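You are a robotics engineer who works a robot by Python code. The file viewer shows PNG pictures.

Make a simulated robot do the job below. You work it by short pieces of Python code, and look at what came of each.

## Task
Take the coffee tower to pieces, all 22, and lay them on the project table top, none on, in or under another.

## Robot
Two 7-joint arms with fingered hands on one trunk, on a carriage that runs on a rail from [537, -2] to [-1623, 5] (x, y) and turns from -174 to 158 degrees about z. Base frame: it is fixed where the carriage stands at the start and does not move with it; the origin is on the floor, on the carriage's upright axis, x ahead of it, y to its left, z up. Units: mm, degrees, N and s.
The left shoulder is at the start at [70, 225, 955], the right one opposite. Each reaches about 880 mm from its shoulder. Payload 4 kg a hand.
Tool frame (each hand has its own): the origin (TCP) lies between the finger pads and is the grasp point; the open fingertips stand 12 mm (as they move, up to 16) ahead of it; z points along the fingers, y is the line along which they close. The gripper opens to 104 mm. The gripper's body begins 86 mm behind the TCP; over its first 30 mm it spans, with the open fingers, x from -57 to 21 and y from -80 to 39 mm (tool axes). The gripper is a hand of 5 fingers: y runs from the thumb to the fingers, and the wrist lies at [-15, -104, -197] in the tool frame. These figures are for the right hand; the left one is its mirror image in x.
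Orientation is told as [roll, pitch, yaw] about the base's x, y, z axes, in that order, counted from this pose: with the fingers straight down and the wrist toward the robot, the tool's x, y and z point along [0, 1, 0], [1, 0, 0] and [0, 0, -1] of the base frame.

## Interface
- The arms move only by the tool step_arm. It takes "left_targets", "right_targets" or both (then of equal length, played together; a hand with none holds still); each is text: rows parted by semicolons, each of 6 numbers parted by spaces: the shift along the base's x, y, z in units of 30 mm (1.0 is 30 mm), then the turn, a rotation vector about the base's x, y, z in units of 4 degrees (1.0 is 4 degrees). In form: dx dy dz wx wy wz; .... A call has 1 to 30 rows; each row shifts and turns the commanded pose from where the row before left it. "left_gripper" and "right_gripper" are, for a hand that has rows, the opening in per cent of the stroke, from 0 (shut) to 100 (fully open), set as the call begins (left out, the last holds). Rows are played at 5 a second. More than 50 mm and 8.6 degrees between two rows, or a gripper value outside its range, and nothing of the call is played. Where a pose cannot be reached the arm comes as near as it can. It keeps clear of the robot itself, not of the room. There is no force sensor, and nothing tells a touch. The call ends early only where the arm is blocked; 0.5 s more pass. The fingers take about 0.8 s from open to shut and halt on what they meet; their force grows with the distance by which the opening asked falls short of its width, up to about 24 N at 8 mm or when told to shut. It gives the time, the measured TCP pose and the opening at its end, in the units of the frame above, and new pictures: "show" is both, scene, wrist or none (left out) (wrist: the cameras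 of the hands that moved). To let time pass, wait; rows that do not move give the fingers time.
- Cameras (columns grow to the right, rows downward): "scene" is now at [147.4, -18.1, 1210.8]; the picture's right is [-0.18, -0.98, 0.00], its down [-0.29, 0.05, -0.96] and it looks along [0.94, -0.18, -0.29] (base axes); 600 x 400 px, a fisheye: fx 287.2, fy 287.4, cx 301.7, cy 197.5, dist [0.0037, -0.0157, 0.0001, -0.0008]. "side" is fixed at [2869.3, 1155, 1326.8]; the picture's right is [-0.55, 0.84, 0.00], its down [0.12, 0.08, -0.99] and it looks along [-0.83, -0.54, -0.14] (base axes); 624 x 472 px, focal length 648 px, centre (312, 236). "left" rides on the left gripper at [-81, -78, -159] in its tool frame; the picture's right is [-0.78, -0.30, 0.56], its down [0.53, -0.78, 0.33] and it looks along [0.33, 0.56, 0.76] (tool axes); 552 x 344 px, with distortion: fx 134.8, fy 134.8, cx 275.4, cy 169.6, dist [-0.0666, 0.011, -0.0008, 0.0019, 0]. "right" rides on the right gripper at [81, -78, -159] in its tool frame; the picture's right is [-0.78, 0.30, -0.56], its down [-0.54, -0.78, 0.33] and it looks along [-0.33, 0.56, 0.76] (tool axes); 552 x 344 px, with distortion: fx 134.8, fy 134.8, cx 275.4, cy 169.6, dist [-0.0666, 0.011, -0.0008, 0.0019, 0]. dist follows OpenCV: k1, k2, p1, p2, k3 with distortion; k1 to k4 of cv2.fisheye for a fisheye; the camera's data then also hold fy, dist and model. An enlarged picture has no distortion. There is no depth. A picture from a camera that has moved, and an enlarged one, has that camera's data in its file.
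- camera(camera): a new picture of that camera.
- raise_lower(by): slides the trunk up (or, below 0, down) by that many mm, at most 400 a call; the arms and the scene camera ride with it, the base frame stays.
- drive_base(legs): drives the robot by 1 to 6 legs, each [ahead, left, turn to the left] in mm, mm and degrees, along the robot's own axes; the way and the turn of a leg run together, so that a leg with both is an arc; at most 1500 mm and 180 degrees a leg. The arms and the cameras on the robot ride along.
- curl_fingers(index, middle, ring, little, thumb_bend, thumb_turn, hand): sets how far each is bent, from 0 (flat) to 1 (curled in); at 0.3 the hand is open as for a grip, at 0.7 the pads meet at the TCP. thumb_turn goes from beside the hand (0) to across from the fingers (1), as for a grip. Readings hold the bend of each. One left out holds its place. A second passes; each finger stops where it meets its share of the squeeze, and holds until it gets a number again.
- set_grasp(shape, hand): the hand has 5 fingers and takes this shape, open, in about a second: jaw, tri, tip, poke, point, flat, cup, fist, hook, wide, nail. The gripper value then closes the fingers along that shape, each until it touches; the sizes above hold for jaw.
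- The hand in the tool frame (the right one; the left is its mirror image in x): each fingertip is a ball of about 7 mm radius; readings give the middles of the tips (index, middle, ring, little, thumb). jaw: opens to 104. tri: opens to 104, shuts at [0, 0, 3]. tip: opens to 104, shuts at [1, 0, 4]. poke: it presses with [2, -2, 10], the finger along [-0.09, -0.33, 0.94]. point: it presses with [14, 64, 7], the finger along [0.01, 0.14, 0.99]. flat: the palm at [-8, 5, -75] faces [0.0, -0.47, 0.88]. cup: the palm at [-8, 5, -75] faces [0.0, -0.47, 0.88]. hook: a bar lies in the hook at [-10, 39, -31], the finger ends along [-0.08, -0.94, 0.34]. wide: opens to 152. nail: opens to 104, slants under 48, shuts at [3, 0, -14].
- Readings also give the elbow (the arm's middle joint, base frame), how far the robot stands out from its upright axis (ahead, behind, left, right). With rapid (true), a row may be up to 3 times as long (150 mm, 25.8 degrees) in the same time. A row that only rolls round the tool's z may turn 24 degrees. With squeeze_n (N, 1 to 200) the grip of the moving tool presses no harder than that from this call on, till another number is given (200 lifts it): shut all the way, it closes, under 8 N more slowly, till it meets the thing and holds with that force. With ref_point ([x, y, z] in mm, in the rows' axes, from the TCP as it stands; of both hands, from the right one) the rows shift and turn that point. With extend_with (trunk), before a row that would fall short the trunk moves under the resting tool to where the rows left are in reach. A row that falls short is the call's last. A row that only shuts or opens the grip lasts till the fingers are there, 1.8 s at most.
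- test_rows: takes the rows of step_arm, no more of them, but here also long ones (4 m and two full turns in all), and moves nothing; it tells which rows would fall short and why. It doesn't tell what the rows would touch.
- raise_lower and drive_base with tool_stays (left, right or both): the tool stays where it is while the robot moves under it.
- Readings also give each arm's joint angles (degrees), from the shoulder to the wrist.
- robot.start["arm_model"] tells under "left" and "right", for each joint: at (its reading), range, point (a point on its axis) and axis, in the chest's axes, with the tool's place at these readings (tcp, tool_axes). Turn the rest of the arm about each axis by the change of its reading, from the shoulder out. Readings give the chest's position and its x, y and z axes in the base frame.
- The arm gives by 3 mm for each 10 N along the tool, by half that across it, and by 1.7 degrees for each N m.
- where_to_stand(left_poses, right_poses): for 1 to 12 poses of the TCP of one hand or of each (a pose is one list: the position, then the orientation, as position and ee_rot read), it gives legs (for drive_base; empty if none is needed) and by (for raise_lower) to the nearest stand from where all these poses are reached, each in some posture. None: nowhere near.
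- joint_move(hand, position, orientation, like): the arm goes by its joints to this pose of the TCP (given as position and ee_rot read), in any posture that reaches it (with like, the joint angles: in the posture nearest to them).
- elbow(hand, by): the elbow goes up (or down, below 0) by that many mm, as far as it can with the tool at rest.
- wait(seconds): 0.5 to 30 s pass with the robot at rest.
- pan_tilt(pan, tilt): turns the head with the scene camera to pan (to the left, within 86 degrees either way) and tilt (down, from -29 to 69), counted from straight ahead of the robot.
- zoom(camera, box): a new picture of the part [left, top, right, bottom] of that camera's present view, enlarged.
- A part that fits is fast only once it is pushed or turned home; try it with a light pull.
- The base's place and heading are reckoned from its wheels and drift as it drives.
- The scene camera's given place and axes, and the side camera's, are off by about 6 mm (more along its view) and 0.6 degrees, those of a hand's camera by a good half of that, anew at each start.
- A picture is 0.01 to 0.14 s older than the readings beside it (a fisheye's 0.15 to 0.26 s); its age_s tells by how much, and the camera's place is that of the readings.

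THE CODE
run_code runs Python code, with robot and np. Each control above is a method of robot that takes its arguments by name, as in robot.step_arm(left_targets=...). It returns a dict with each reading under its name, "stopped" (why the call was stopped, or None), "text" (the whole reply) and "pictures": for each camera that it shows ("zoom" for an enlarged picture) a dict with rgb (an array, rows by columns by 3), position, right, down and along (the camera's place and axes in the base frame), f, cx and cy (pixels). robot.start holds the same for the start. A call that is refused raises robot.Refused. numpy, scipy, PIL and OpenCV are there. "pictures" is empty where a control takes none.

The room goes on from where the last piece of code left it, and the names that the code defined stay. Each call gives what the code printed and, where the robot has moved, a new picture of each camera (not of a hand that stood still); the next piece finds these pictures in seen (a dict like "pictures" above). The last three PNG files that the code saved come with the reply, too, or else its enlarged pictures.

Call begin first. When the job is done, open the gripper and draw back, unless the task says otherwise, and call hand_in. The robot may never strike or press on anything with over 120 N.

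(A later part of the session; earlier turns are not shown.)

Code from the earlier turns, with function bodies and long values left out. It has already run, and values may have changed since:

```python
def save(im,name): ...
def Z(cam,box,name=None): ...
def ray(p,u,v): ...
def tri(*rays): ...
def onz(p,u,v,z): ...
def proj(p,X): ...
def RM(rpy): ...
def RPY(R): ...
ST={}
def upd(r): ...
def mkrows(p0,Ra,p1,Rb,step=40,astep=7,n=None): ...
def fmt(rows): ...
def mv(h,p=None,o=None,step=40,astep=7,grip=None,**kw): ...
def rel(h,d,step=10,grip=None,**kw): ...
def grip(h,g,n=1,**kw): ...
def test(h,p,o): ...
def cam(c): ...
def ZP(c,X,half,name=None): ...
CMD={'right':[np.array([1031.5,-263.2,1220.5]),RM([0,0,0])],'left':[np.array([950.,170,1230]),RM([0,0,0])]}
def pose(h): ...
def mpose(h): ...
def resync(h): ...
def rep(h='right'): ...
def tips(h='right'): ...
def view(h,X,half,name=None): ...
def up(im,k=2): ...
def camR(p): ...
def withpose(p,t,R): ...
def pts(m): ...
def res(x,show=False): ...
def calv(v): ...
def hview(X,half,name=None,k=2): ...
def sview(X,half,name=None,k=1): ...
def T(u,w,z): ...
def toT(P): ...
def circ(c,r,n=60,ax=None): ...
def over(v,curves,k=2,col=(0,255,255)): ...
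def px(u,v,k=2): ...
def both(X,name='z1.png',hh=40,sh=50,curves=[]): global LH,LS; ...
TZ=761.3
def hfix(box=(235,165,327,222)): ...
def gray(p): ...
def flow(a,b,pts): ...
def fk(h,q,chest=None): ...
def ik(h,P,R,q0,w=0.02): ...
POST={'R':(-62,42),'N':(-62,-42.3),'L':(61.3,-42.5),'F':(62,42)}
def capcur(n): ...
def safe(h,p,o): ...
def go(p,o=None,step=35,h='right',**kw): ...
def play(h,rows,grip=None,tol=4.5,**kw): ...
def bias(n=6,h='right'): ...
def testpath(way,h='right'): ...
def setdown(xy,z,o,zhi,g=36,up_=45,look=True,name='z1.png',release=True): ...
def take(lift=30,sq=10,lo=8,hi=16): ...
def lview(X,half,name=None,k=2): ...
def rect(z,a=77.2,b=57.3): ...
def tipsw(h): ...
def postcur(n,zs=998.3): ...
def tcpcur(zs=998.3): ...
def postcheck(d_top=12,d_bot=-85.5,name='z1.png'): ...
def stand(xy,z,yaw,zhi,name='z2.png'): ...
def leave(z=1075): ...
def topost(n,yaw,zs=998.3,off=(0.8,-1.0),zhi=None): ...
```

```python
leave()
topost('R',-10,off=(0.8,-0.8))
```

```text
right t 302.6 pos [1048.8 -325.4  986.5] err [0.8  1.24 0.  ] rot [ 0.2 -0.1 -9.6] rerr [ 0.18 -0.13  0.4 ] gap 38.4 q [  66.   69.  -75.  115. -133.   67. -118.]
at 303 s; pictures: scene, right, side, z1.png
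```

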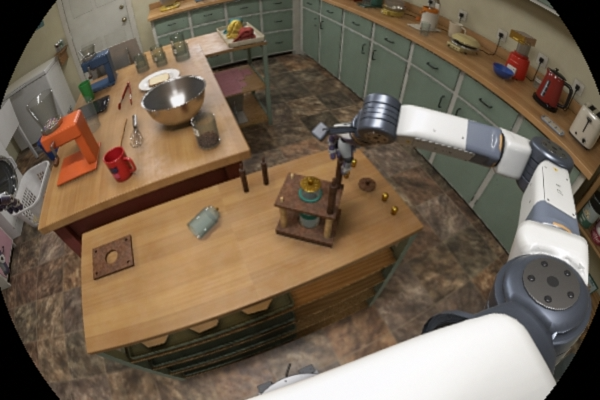

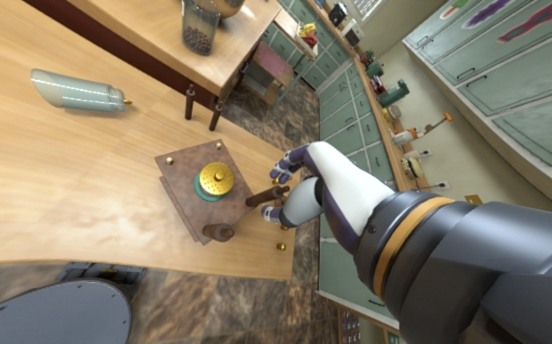

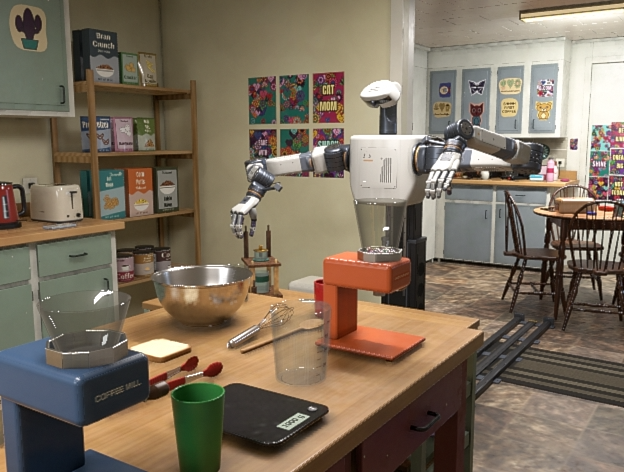

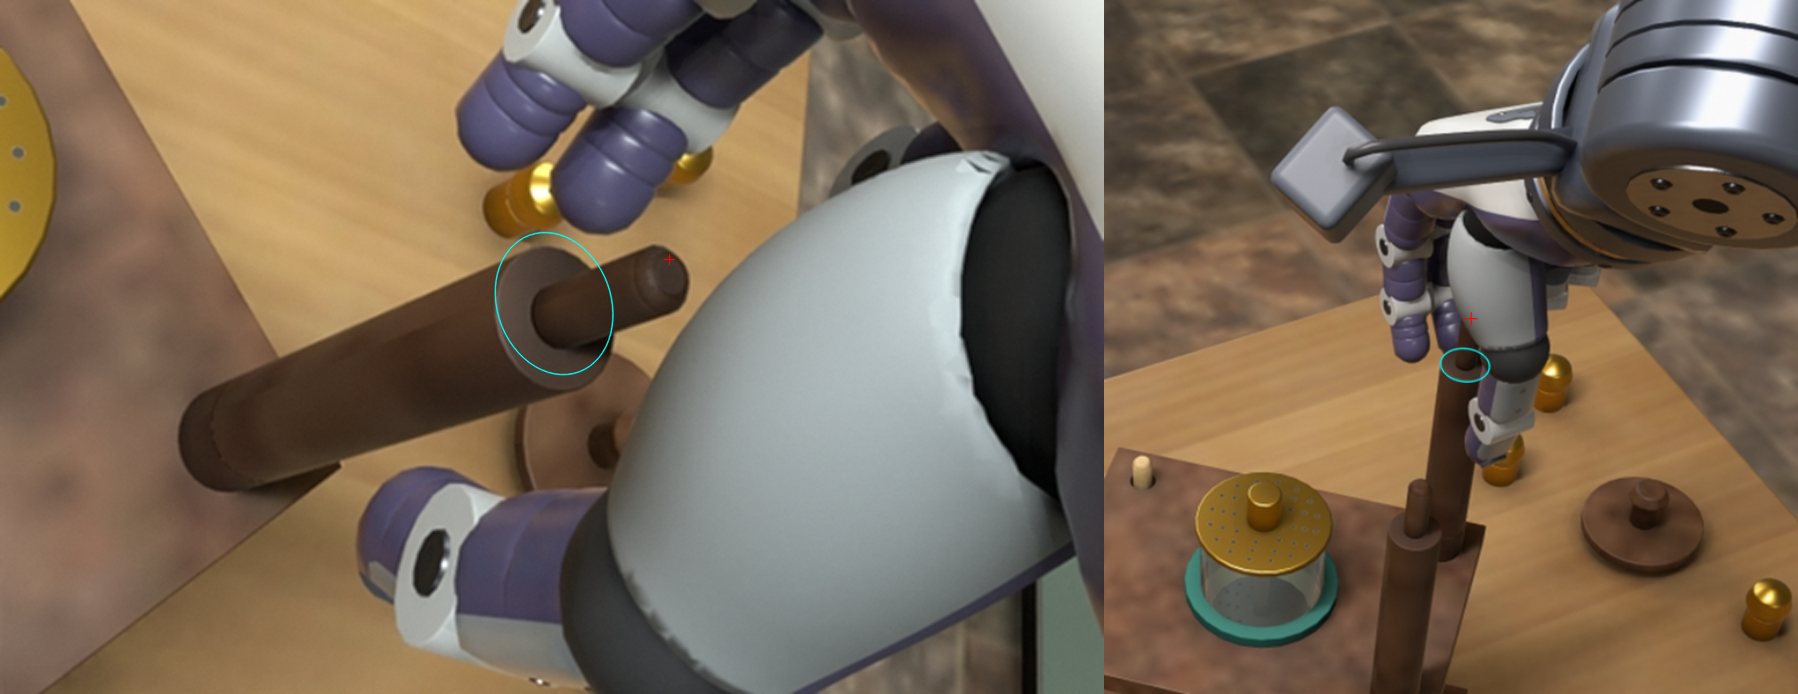

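```python
def centre(du,dv,zs):
    P,R=pose('right'); c=P+1.3*R[:,1]; c[2]=zs
    u,v=proj(LH,c)[0]; d=onz(LH,u+du/2,v+dv/2,zs)-c; print('shift',d); rel('right',d)
centre(0,13,998.3)
take(lift=34,sq=12,lo=6); postcheck(name='z1.png')
stand([1262,-260],846.6,-5,1020)
```

```text
shift [-1.59 -0.29  0.  ]
right t 307.8 pos [1045.9 -325.6 1019.6] err [-0.51  1.33 -0.9 ] rot [ 0.3 -0.1 -9.6] rerr [ 0.28 -0.15  0.4 ] gap 8.6 q [  69.   70.  -72.  117. -129.   71. -120.]
   tri 8.6 [[9.0, 8.5, 4.4], [-8.3, 9.8, 4.4], [-24.8, -3.7, -66.4], [-37.3, -6.5, -69.7], [-0.1, -14.9, 3.8]] [0.67, 0.68, 1.0, 1.0, 0.64, 1.0]
right t 312.3 pos [1262.4 -259.   851.7] err [0.4 1.  1.1] rot [ 0.1 -0.4 -5. ] rerr [ 0.06 -0.41  0.  ] gap 9.3 q [  66.   26.  -77.   48. -130.   44. -142.]
held back -1.0 elbow [860.4, -361.6, 1123.8]
at 317 s; pictures: scene, right, side, z1.png, z2.png
```

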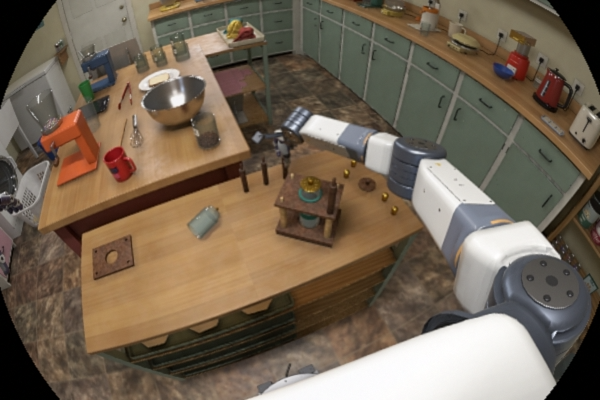

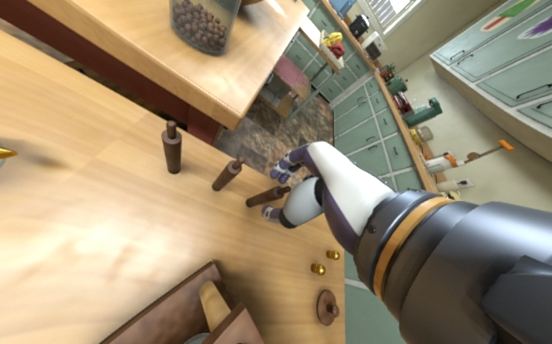

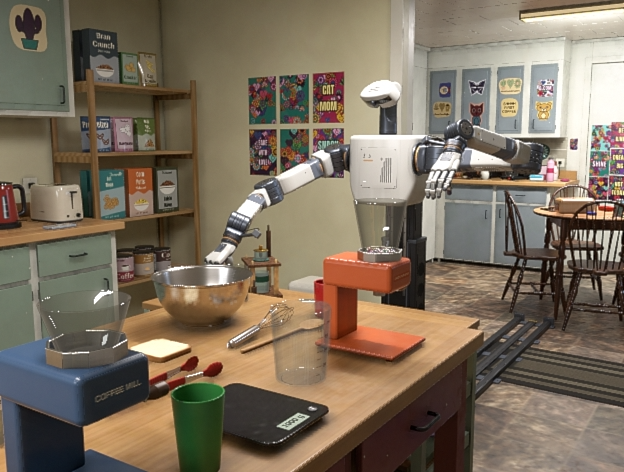

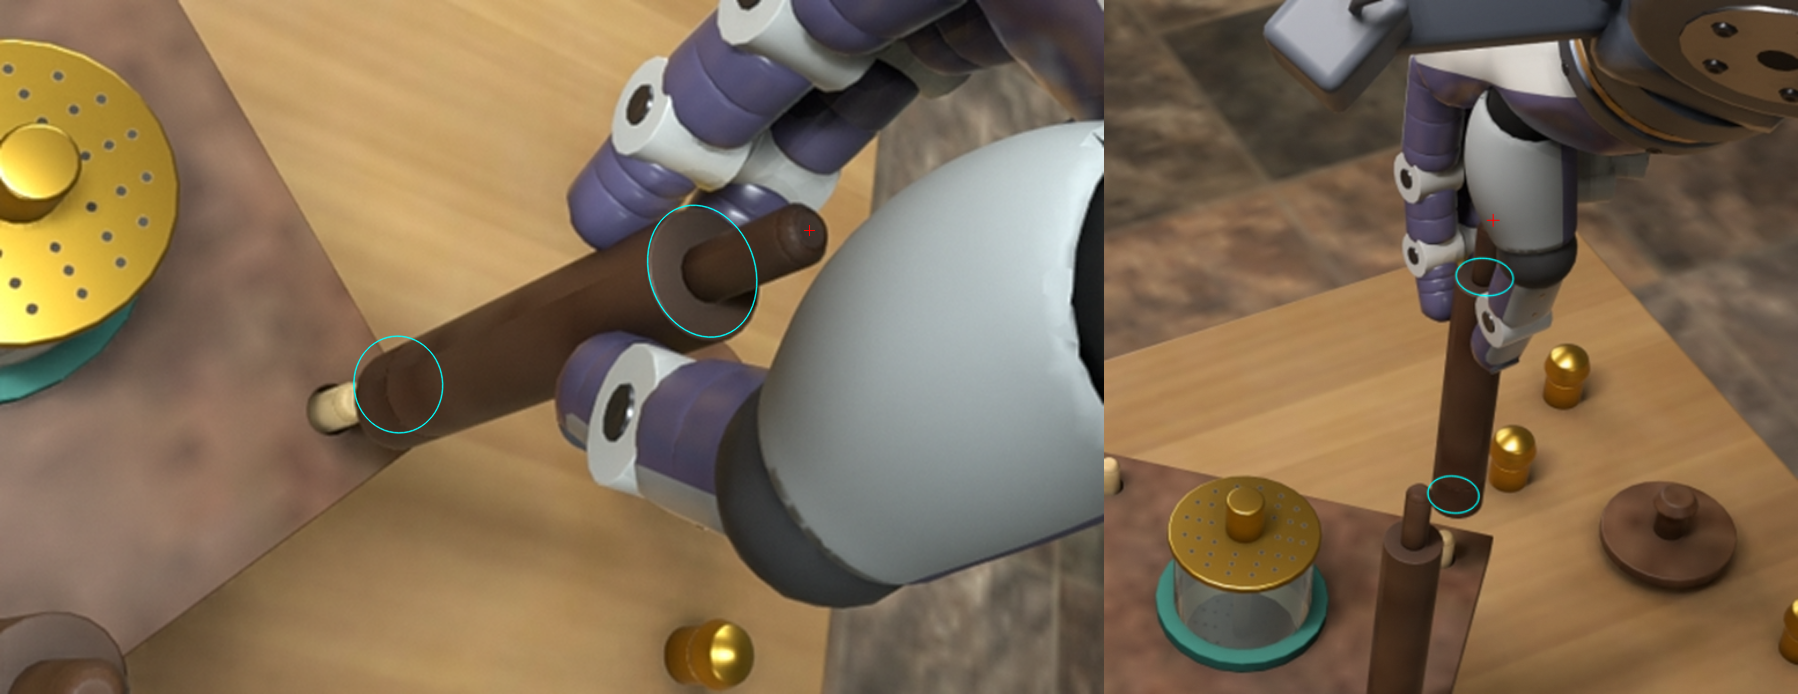

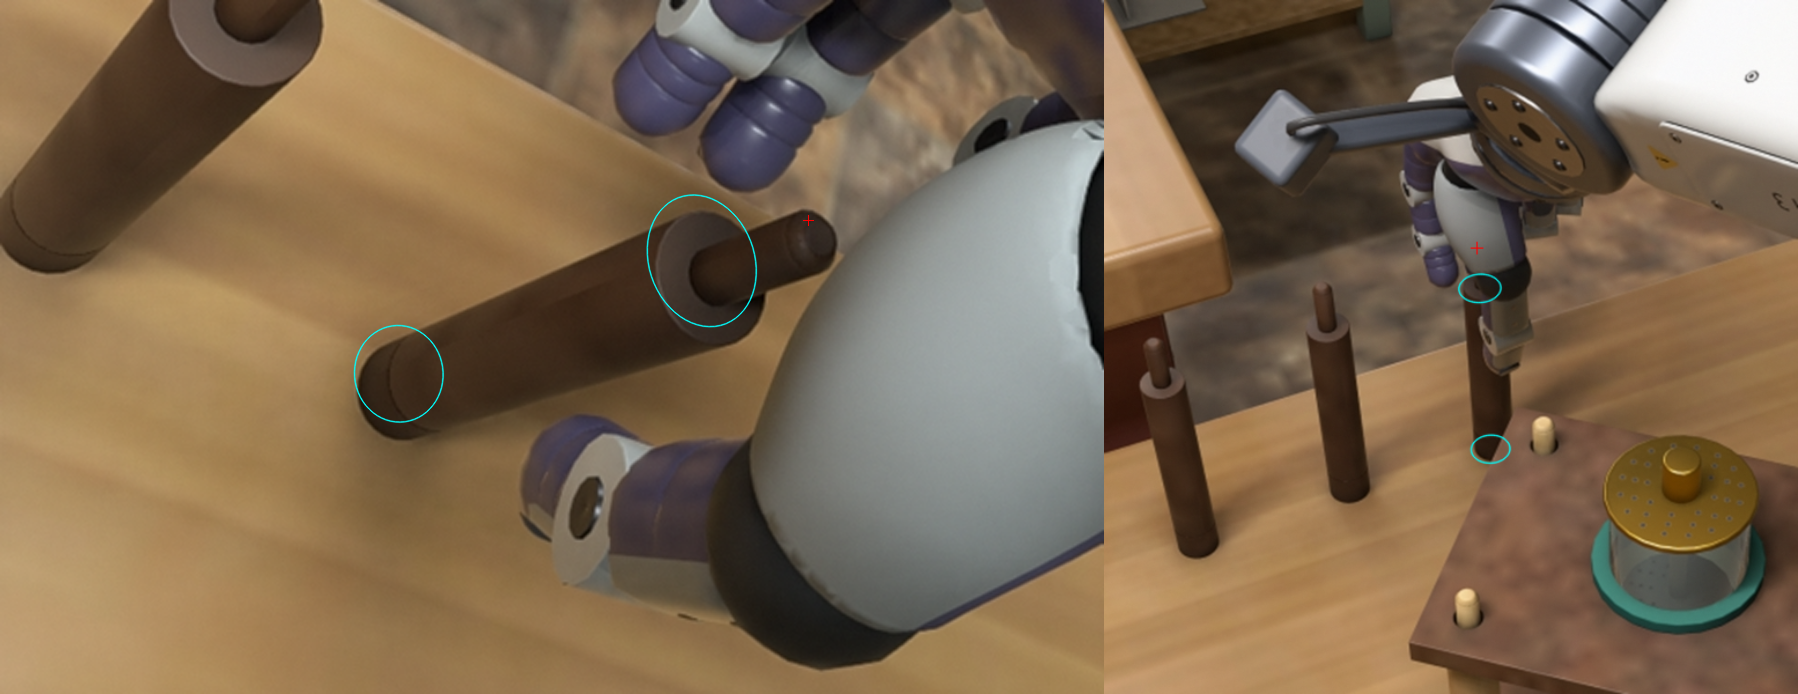

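```python
leave()
topost('N',-10,off=(0.3,-0.8))
```

```text
right t 325.6 pos [ 986.4 -271.9  986.3] err [ 2.38 -0.72 -0.2 ] rot [ 0.4 -0.1 -9.7] rerr [ 0.38 -0.17  0.3 ] gap 40.8 q [  64.   69.  -76.  130. -139.   76. -105.]
at 326 s; pictures: scene, right, side, z1.png
```

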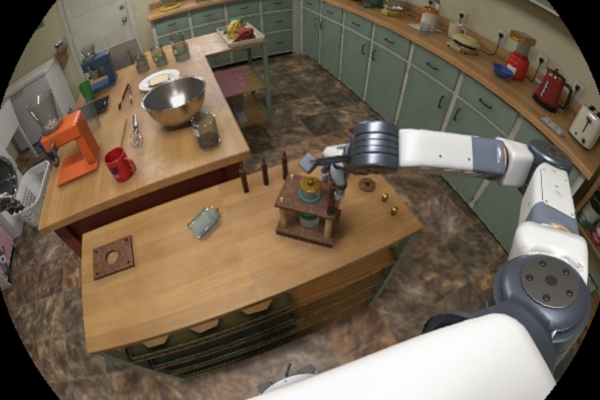

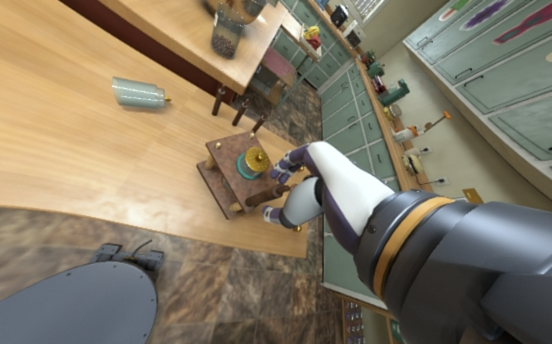

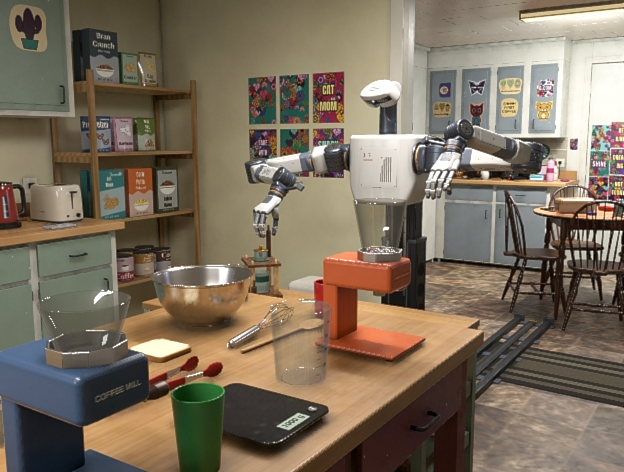

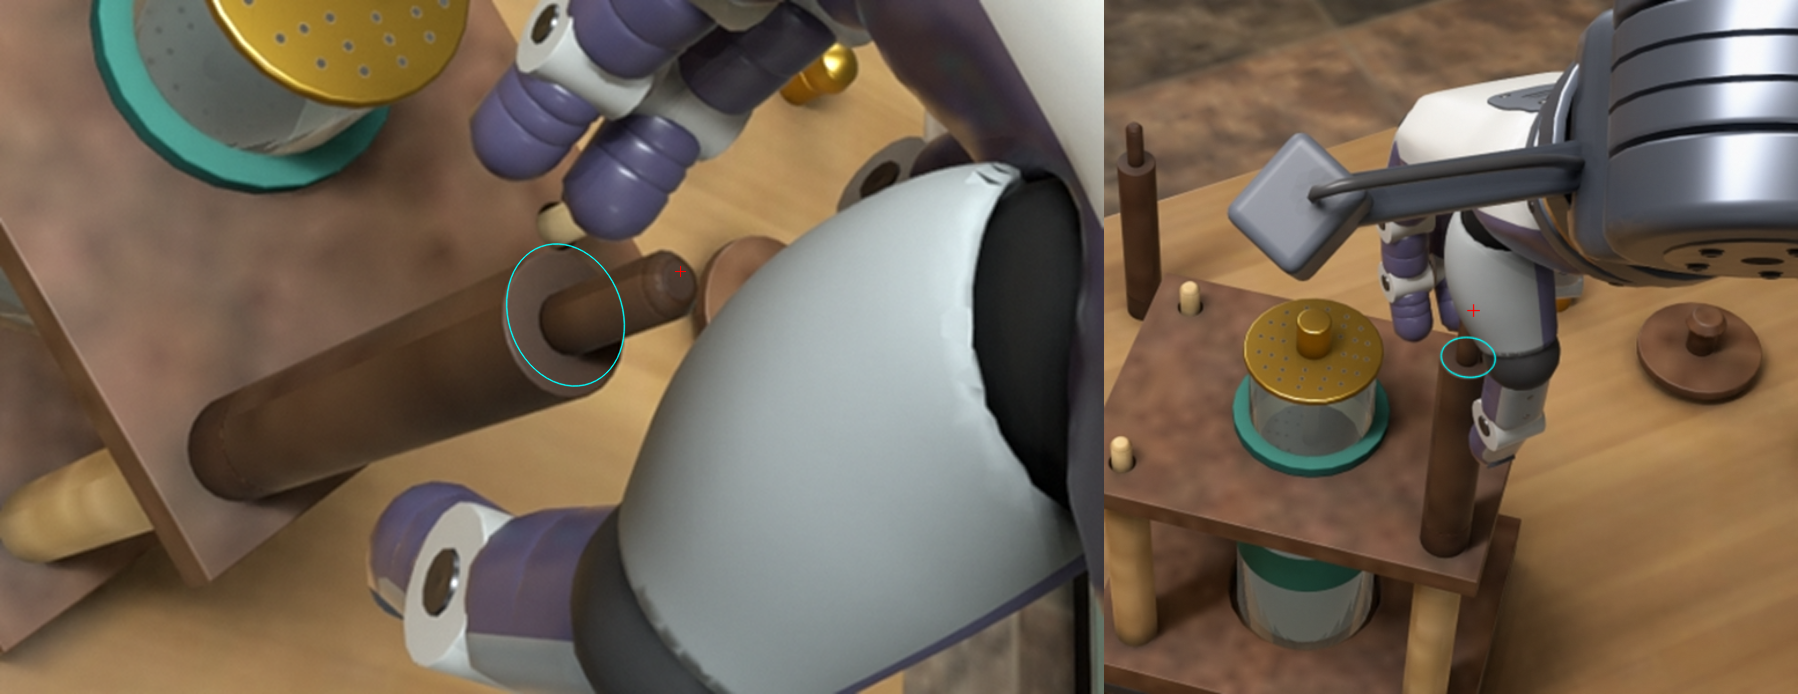

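```python
centre(-2,7,998.3)
take(lift=34,sq=12,lo=6); postcheck(name='z1.png')
stand([1262,-330],846.6,-12,1075)
```

```text
shift [-0.96  0.13  0.  ]
right t 331.1 pos [ 983.1 -270.5 1019.7] err [ 0.04  0.55 -0.8 ] rot [ 0.4 -0.1 -9.7] rerr [ 0.38 -0.17  0.3 ] gap 8.7 q [  68.   69.  -73.  131. -134.   80. -107.]
   tri 8.7 [[8.8, 7.4, 3.5], [-9.5, 9.4, 4.9], [-25.9, -5.0, -65.2], [-37.1, -5.0, -70.6], [0.3, -15.1, 3.3]] [0.68, 0.69, 1.0, 1.0, 0.64, 1.0]
right t 337.3 pos [1261.4 -329.2  851.4] err [-0.6  0.8  0.8] rot [  0.1  -0.3 -11.8] rerr [ 0.04 -0.31  0.2 ] gap 8.2 q [  65.   30.  -76.   45. -128.   44. -142.]
held back -1.0 elbow [852.2, -378.8, 1130.9]
at 342 s; pictures: scene, right, side, z1.png, z2.png
```

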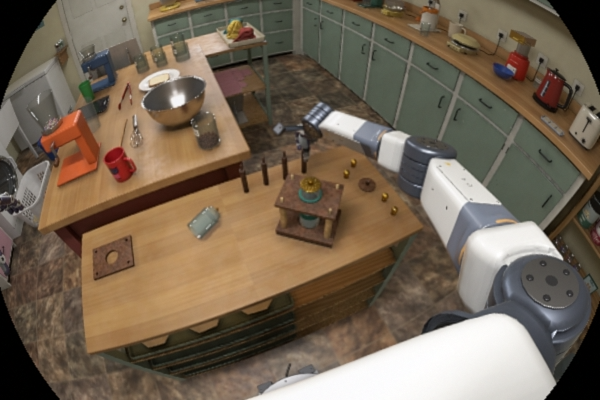

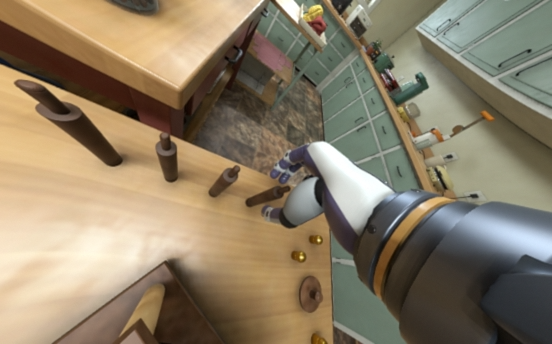

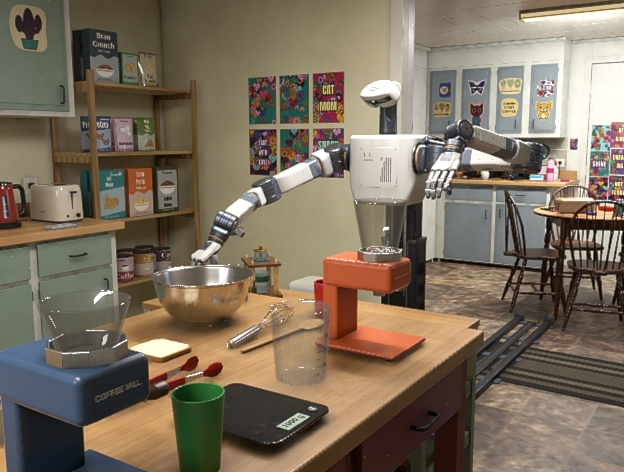

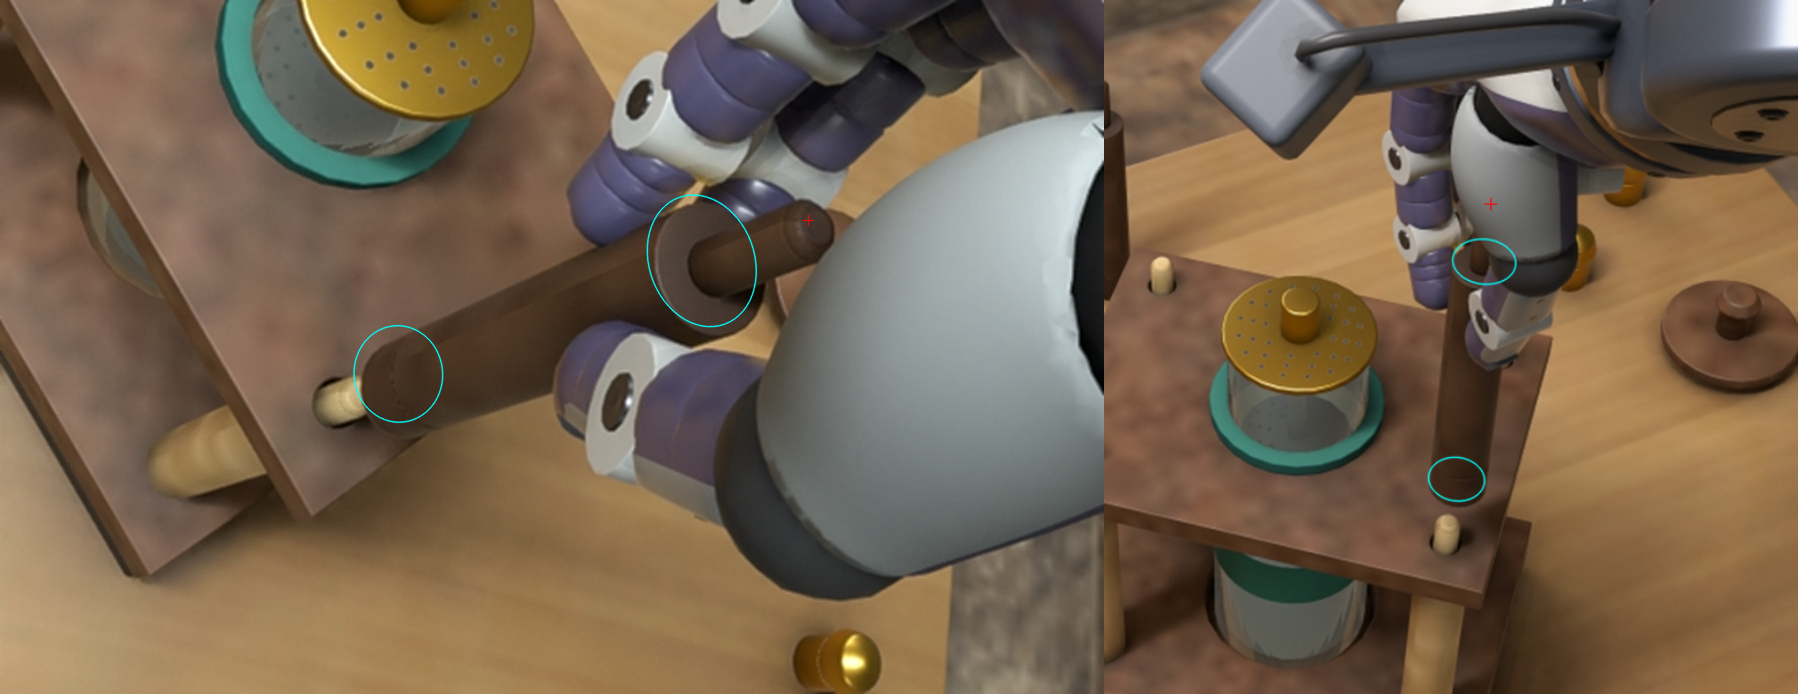

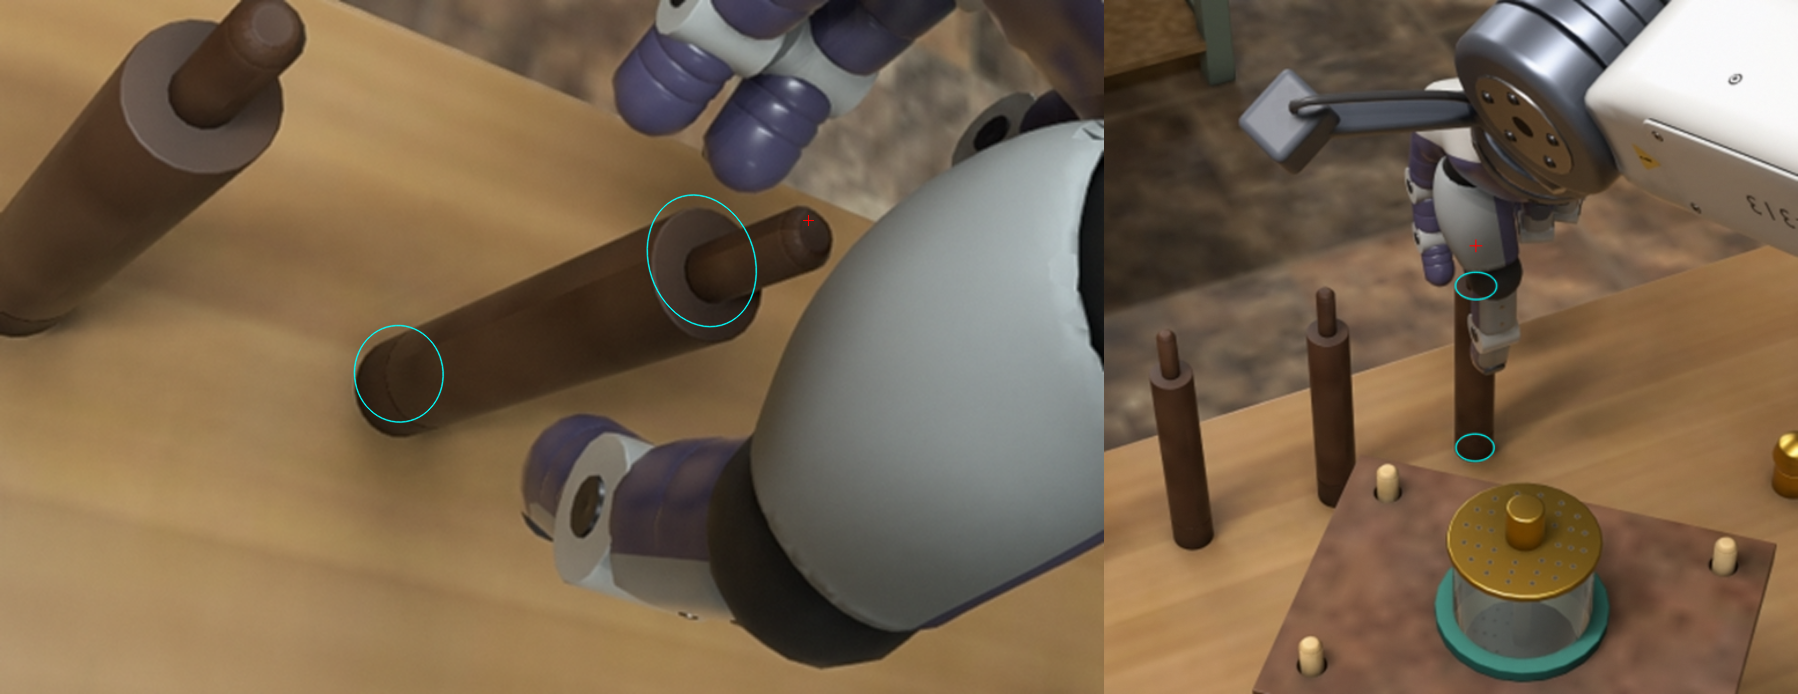

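```python
leave(1030)
go(T(0,0,1000),[0,0,0],grip=36); rep()
cur=[circ(T(0,0,957),6),circ(T(0,0,941),6),circ(T(0,0,941),25),circ(T(0,0,906),29),circ(T(0,0,906),22.5),rect(900.7)]
both(T(0,0,935),curves=cur,hh=30,sh=30)
sd=Z('side',[238,238,290,277]); save(up(sd['rgb']),'z2.png'); print(sd['f'],np.linalg.norm(T(0,0,930)-sd['position']))
```

```text
right t 347.2 pos [1056.5 -249.3 1000.4] err [0.14 2.22 0.4 ] rot [ 0.1 -0.1  0.1] rerr [ 0.1 -0.1  0.1] gap 39.4 q [  70.   61.  -76.  116. -132.   70. -121.]
7780.9 2328.62132039334
at 347 s; pictures: scene, right, side, z1.png, z2.png
```

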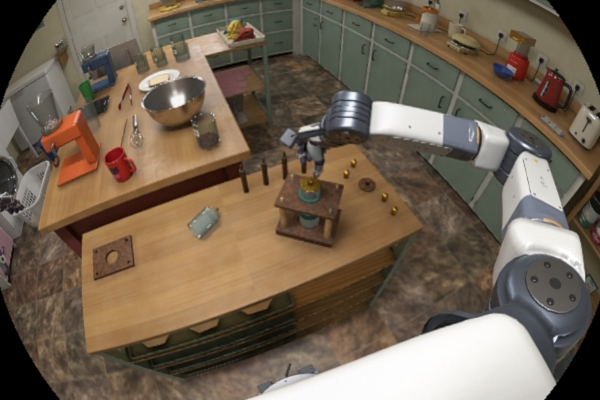

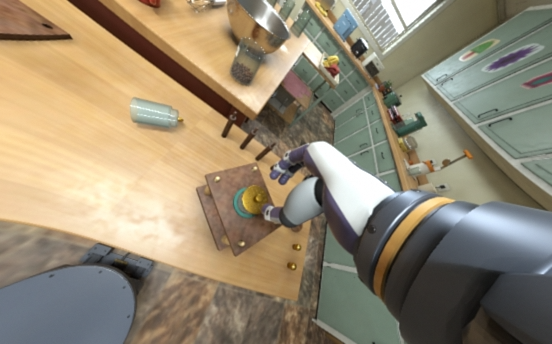

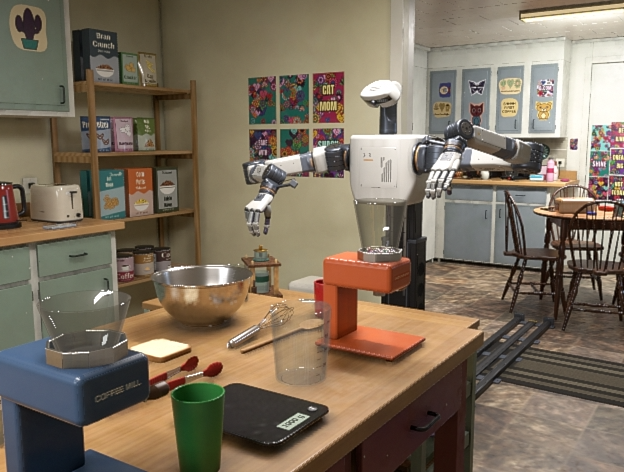

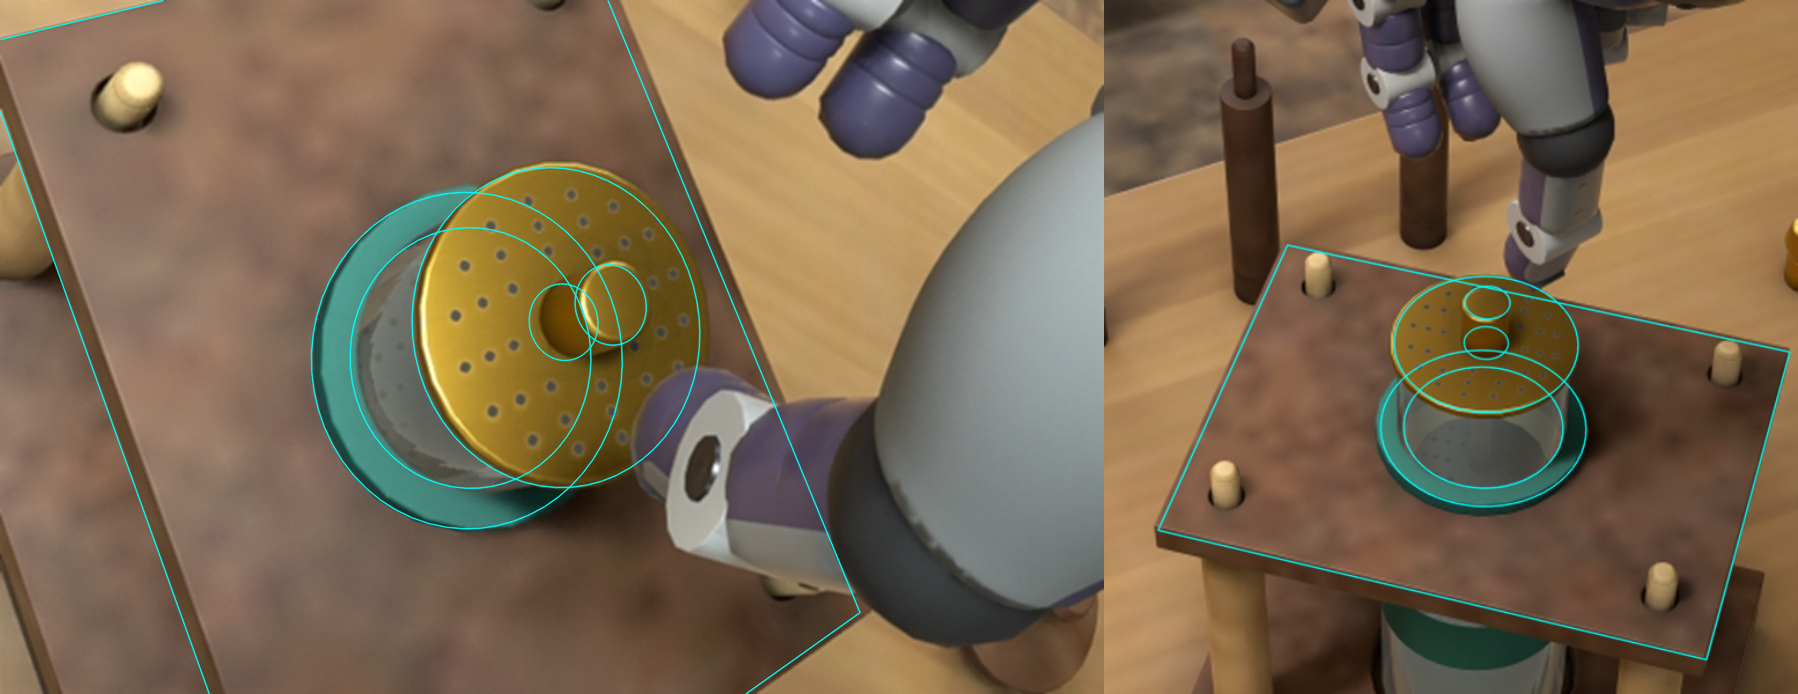

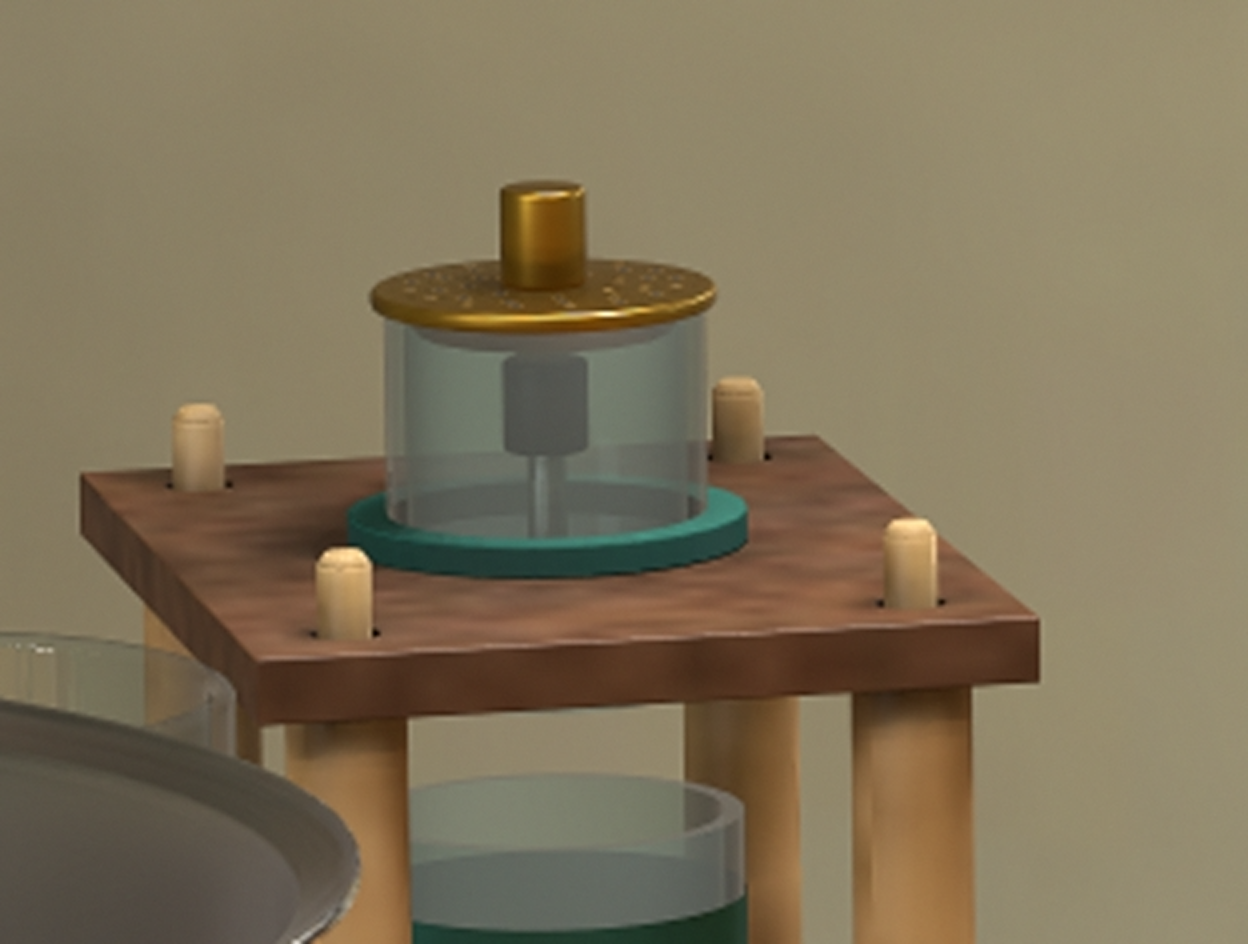

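```python
mv('right',T(0,0,970)+[0.0,-1.0,0],step=10,grip=30); mv('right',T(0,0,955.5)+[0.0,-1.0,0],step=4); rep()
grip('right',0,2,squeeze_n=8); rep(); tips()
rel('right',[0,0,6],step=2); rel('right',[0,0,22],step=4); rep(); tips()
both(T(0,0,955),hh=30,sh=30)
sd=Z('side',[238,230,290,269]); save(up(sd['rgb']),'z2.png')
```

```text
right t 350.1 pos [1056.2 -251.   955. ] err [-0.16  1.52 -0.5 ] rot [0.2 0.  0.1] rerr [0.2 0.  0.1] gap 31.9 q [  65.   60.  -78.  114. -137.   65. -119.]
right t 352.0 pos [1056.1 -251.1  955.2] err [-0.26  1.42 -0.3 ] rot [0.2 0.  0.1] rerr [0.2 0.  0.1] gap 5.3 q [  65.   60.  -78.  114. -137.   65. -119.]
   tri 5.3 [[9.5, 8.2, 4.0], [-9.0, 6.3, 4.2], [-25.5, -6.9, -59.6], [-35.6, -8.5, -65.2], [1.3, -12.7, 2.8]] [0.69, 0.7, 0.98, 0.99, 0.65, 1.0]
right t 354.6 pos [1057.4 -251.1  984.6] err [1.04 1.42 1.1 ] rot [0.2 0.  0.1] rerr [0.2 0.  0.1] gap 5.2 q [  68.   60.  -76.  115. -133.   68. -120.]
   tri 5.2 [[9.5, 8.2, 4.0], [-9.0, 6.3, 4.2], [-24.9, -5.0, -65.3], [-37.7, -5.7, -70.8], [1.3, -12.7, 2.8]] [0.69, 0.7, 1.0, 1.0, 0.65, 1.0]
at 355 s; pictures: scene, right, side, z1.png, z2.png
```

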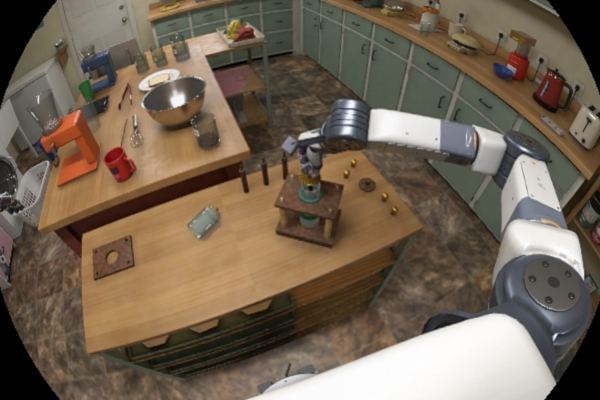

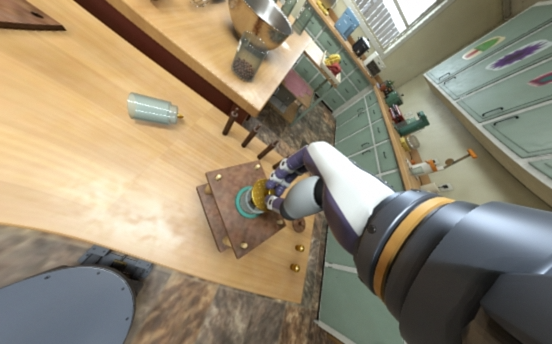

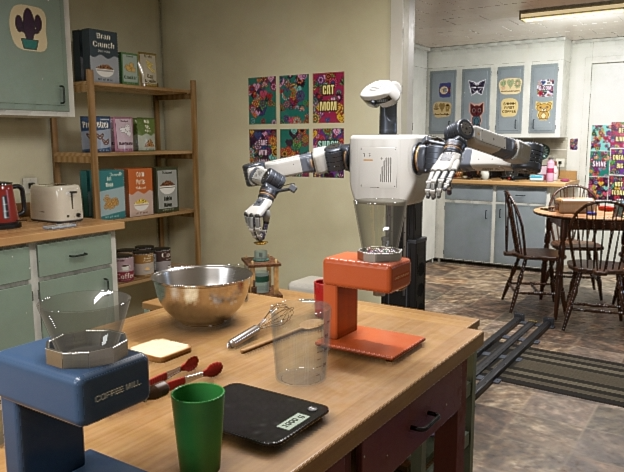

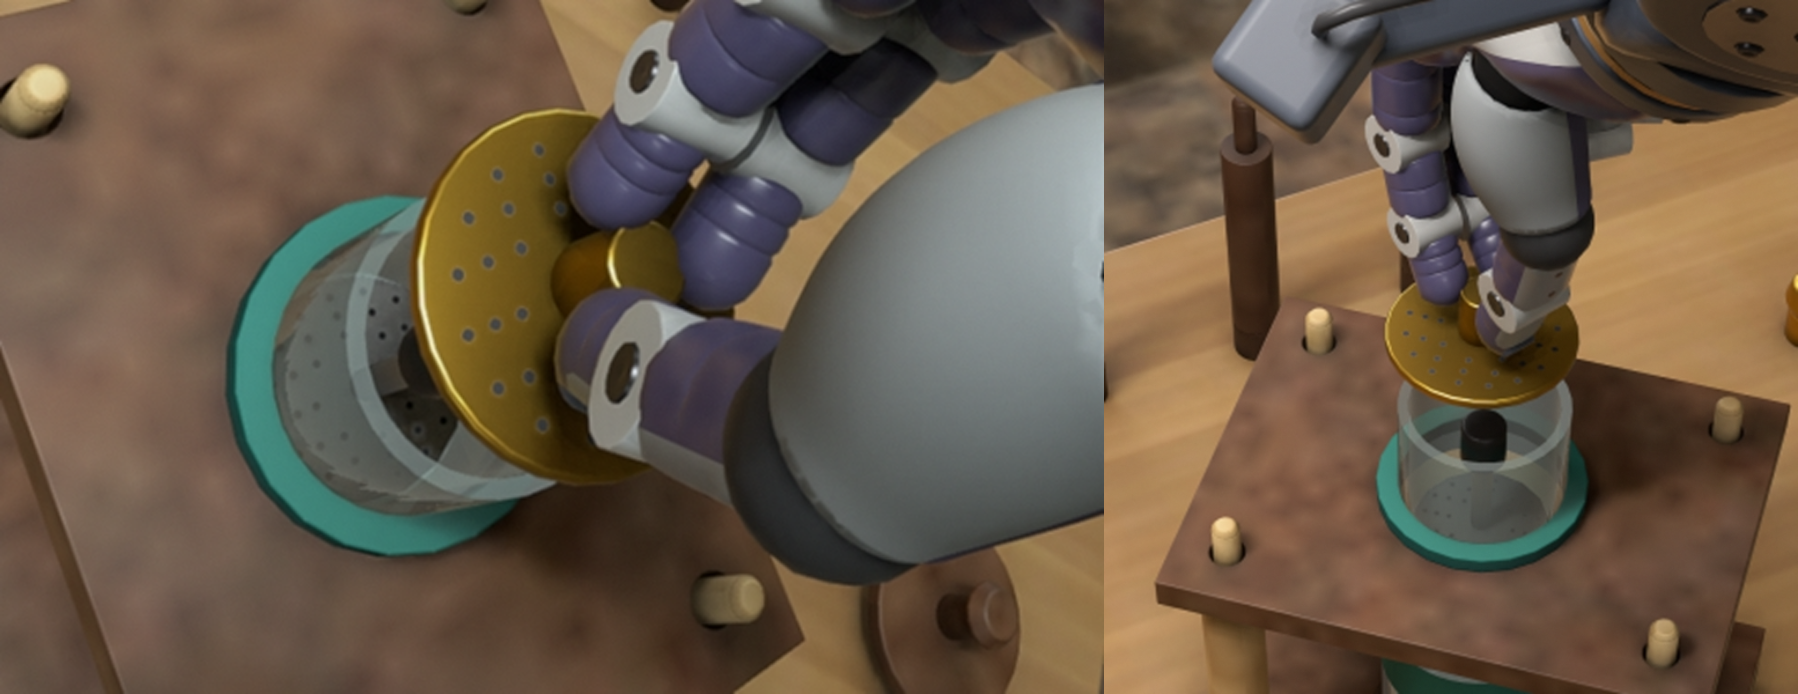

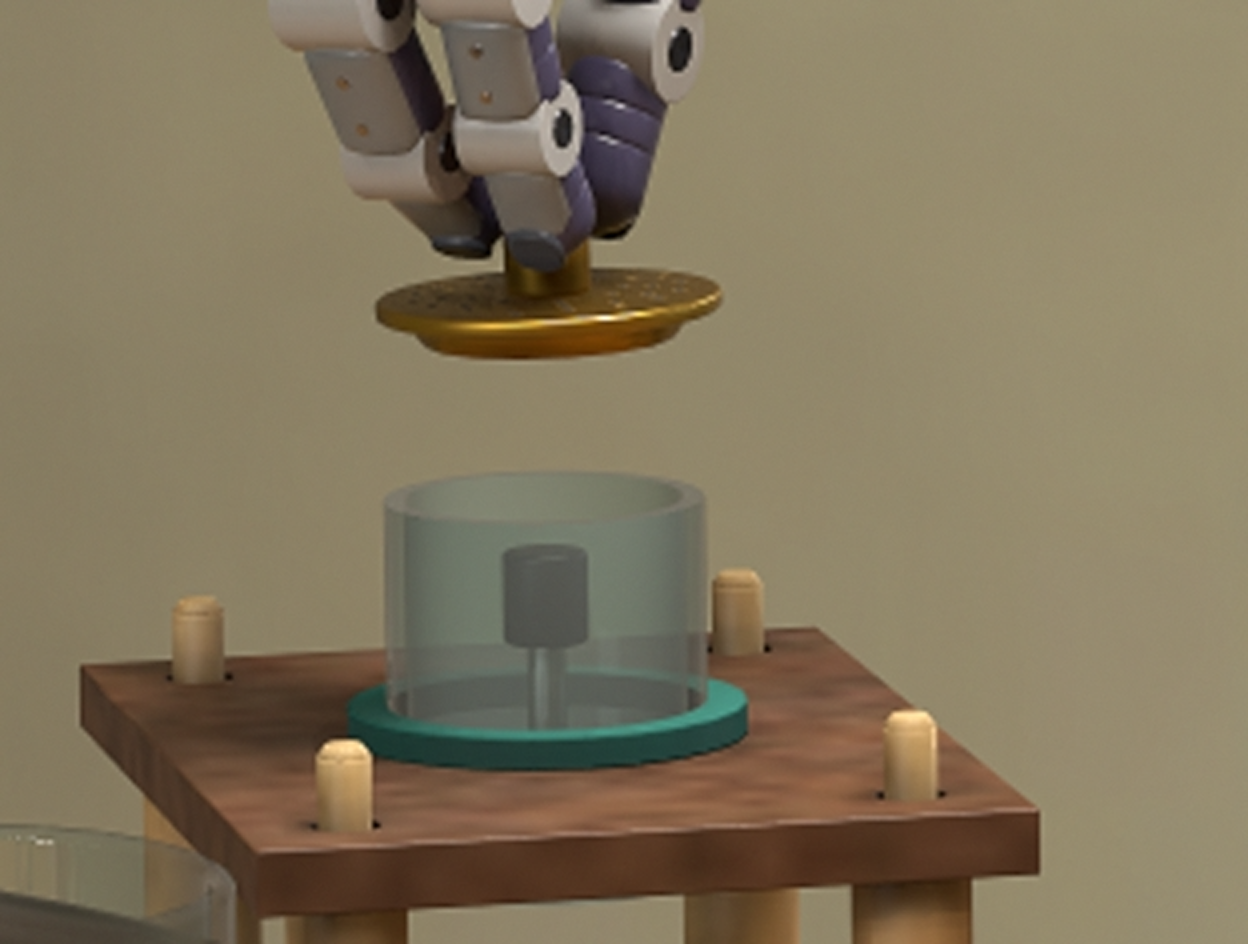

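```python
setdown([1060,190],782.8,[0,0,30],1000,name='z2.png')
go([1050,150,1010]); go(T(0,0,1010)+[50,-60,0],[0,0,0]); rep()
cur=[circ(T(0,0,938.3),24),circ(T(0,0,938.3),21),circ(T(0,0,929.5),6.3),circ(T(0,0,906),30)]
both(T(0,0,920),curves=cur,hh=29,sh=30)
```

```text
z held back by 0.4
right t 362.2 pos [1060.8  190.   783.9] err [0.8 0.  1.1] rot [ 0.4 -0.4 30.2] rerr [ 0.55 -0.15  0.2 ] gap 6.8 q [  60.   -9.  -97.   56. -147.   47. -123.]
right t 370.4 pos [1106.  -313.2 1011.5] err [-0.36 -1.68  1.5 ] rot [ 0.4 -0.1  0.7] rerr [ 0.4 -0.1  0.7] gap 38.9 q [  75.   62.  -79.  103. -122.   61. -134.]
at 370 s; pictures: scene, right, side, z2.png, z1.png
```

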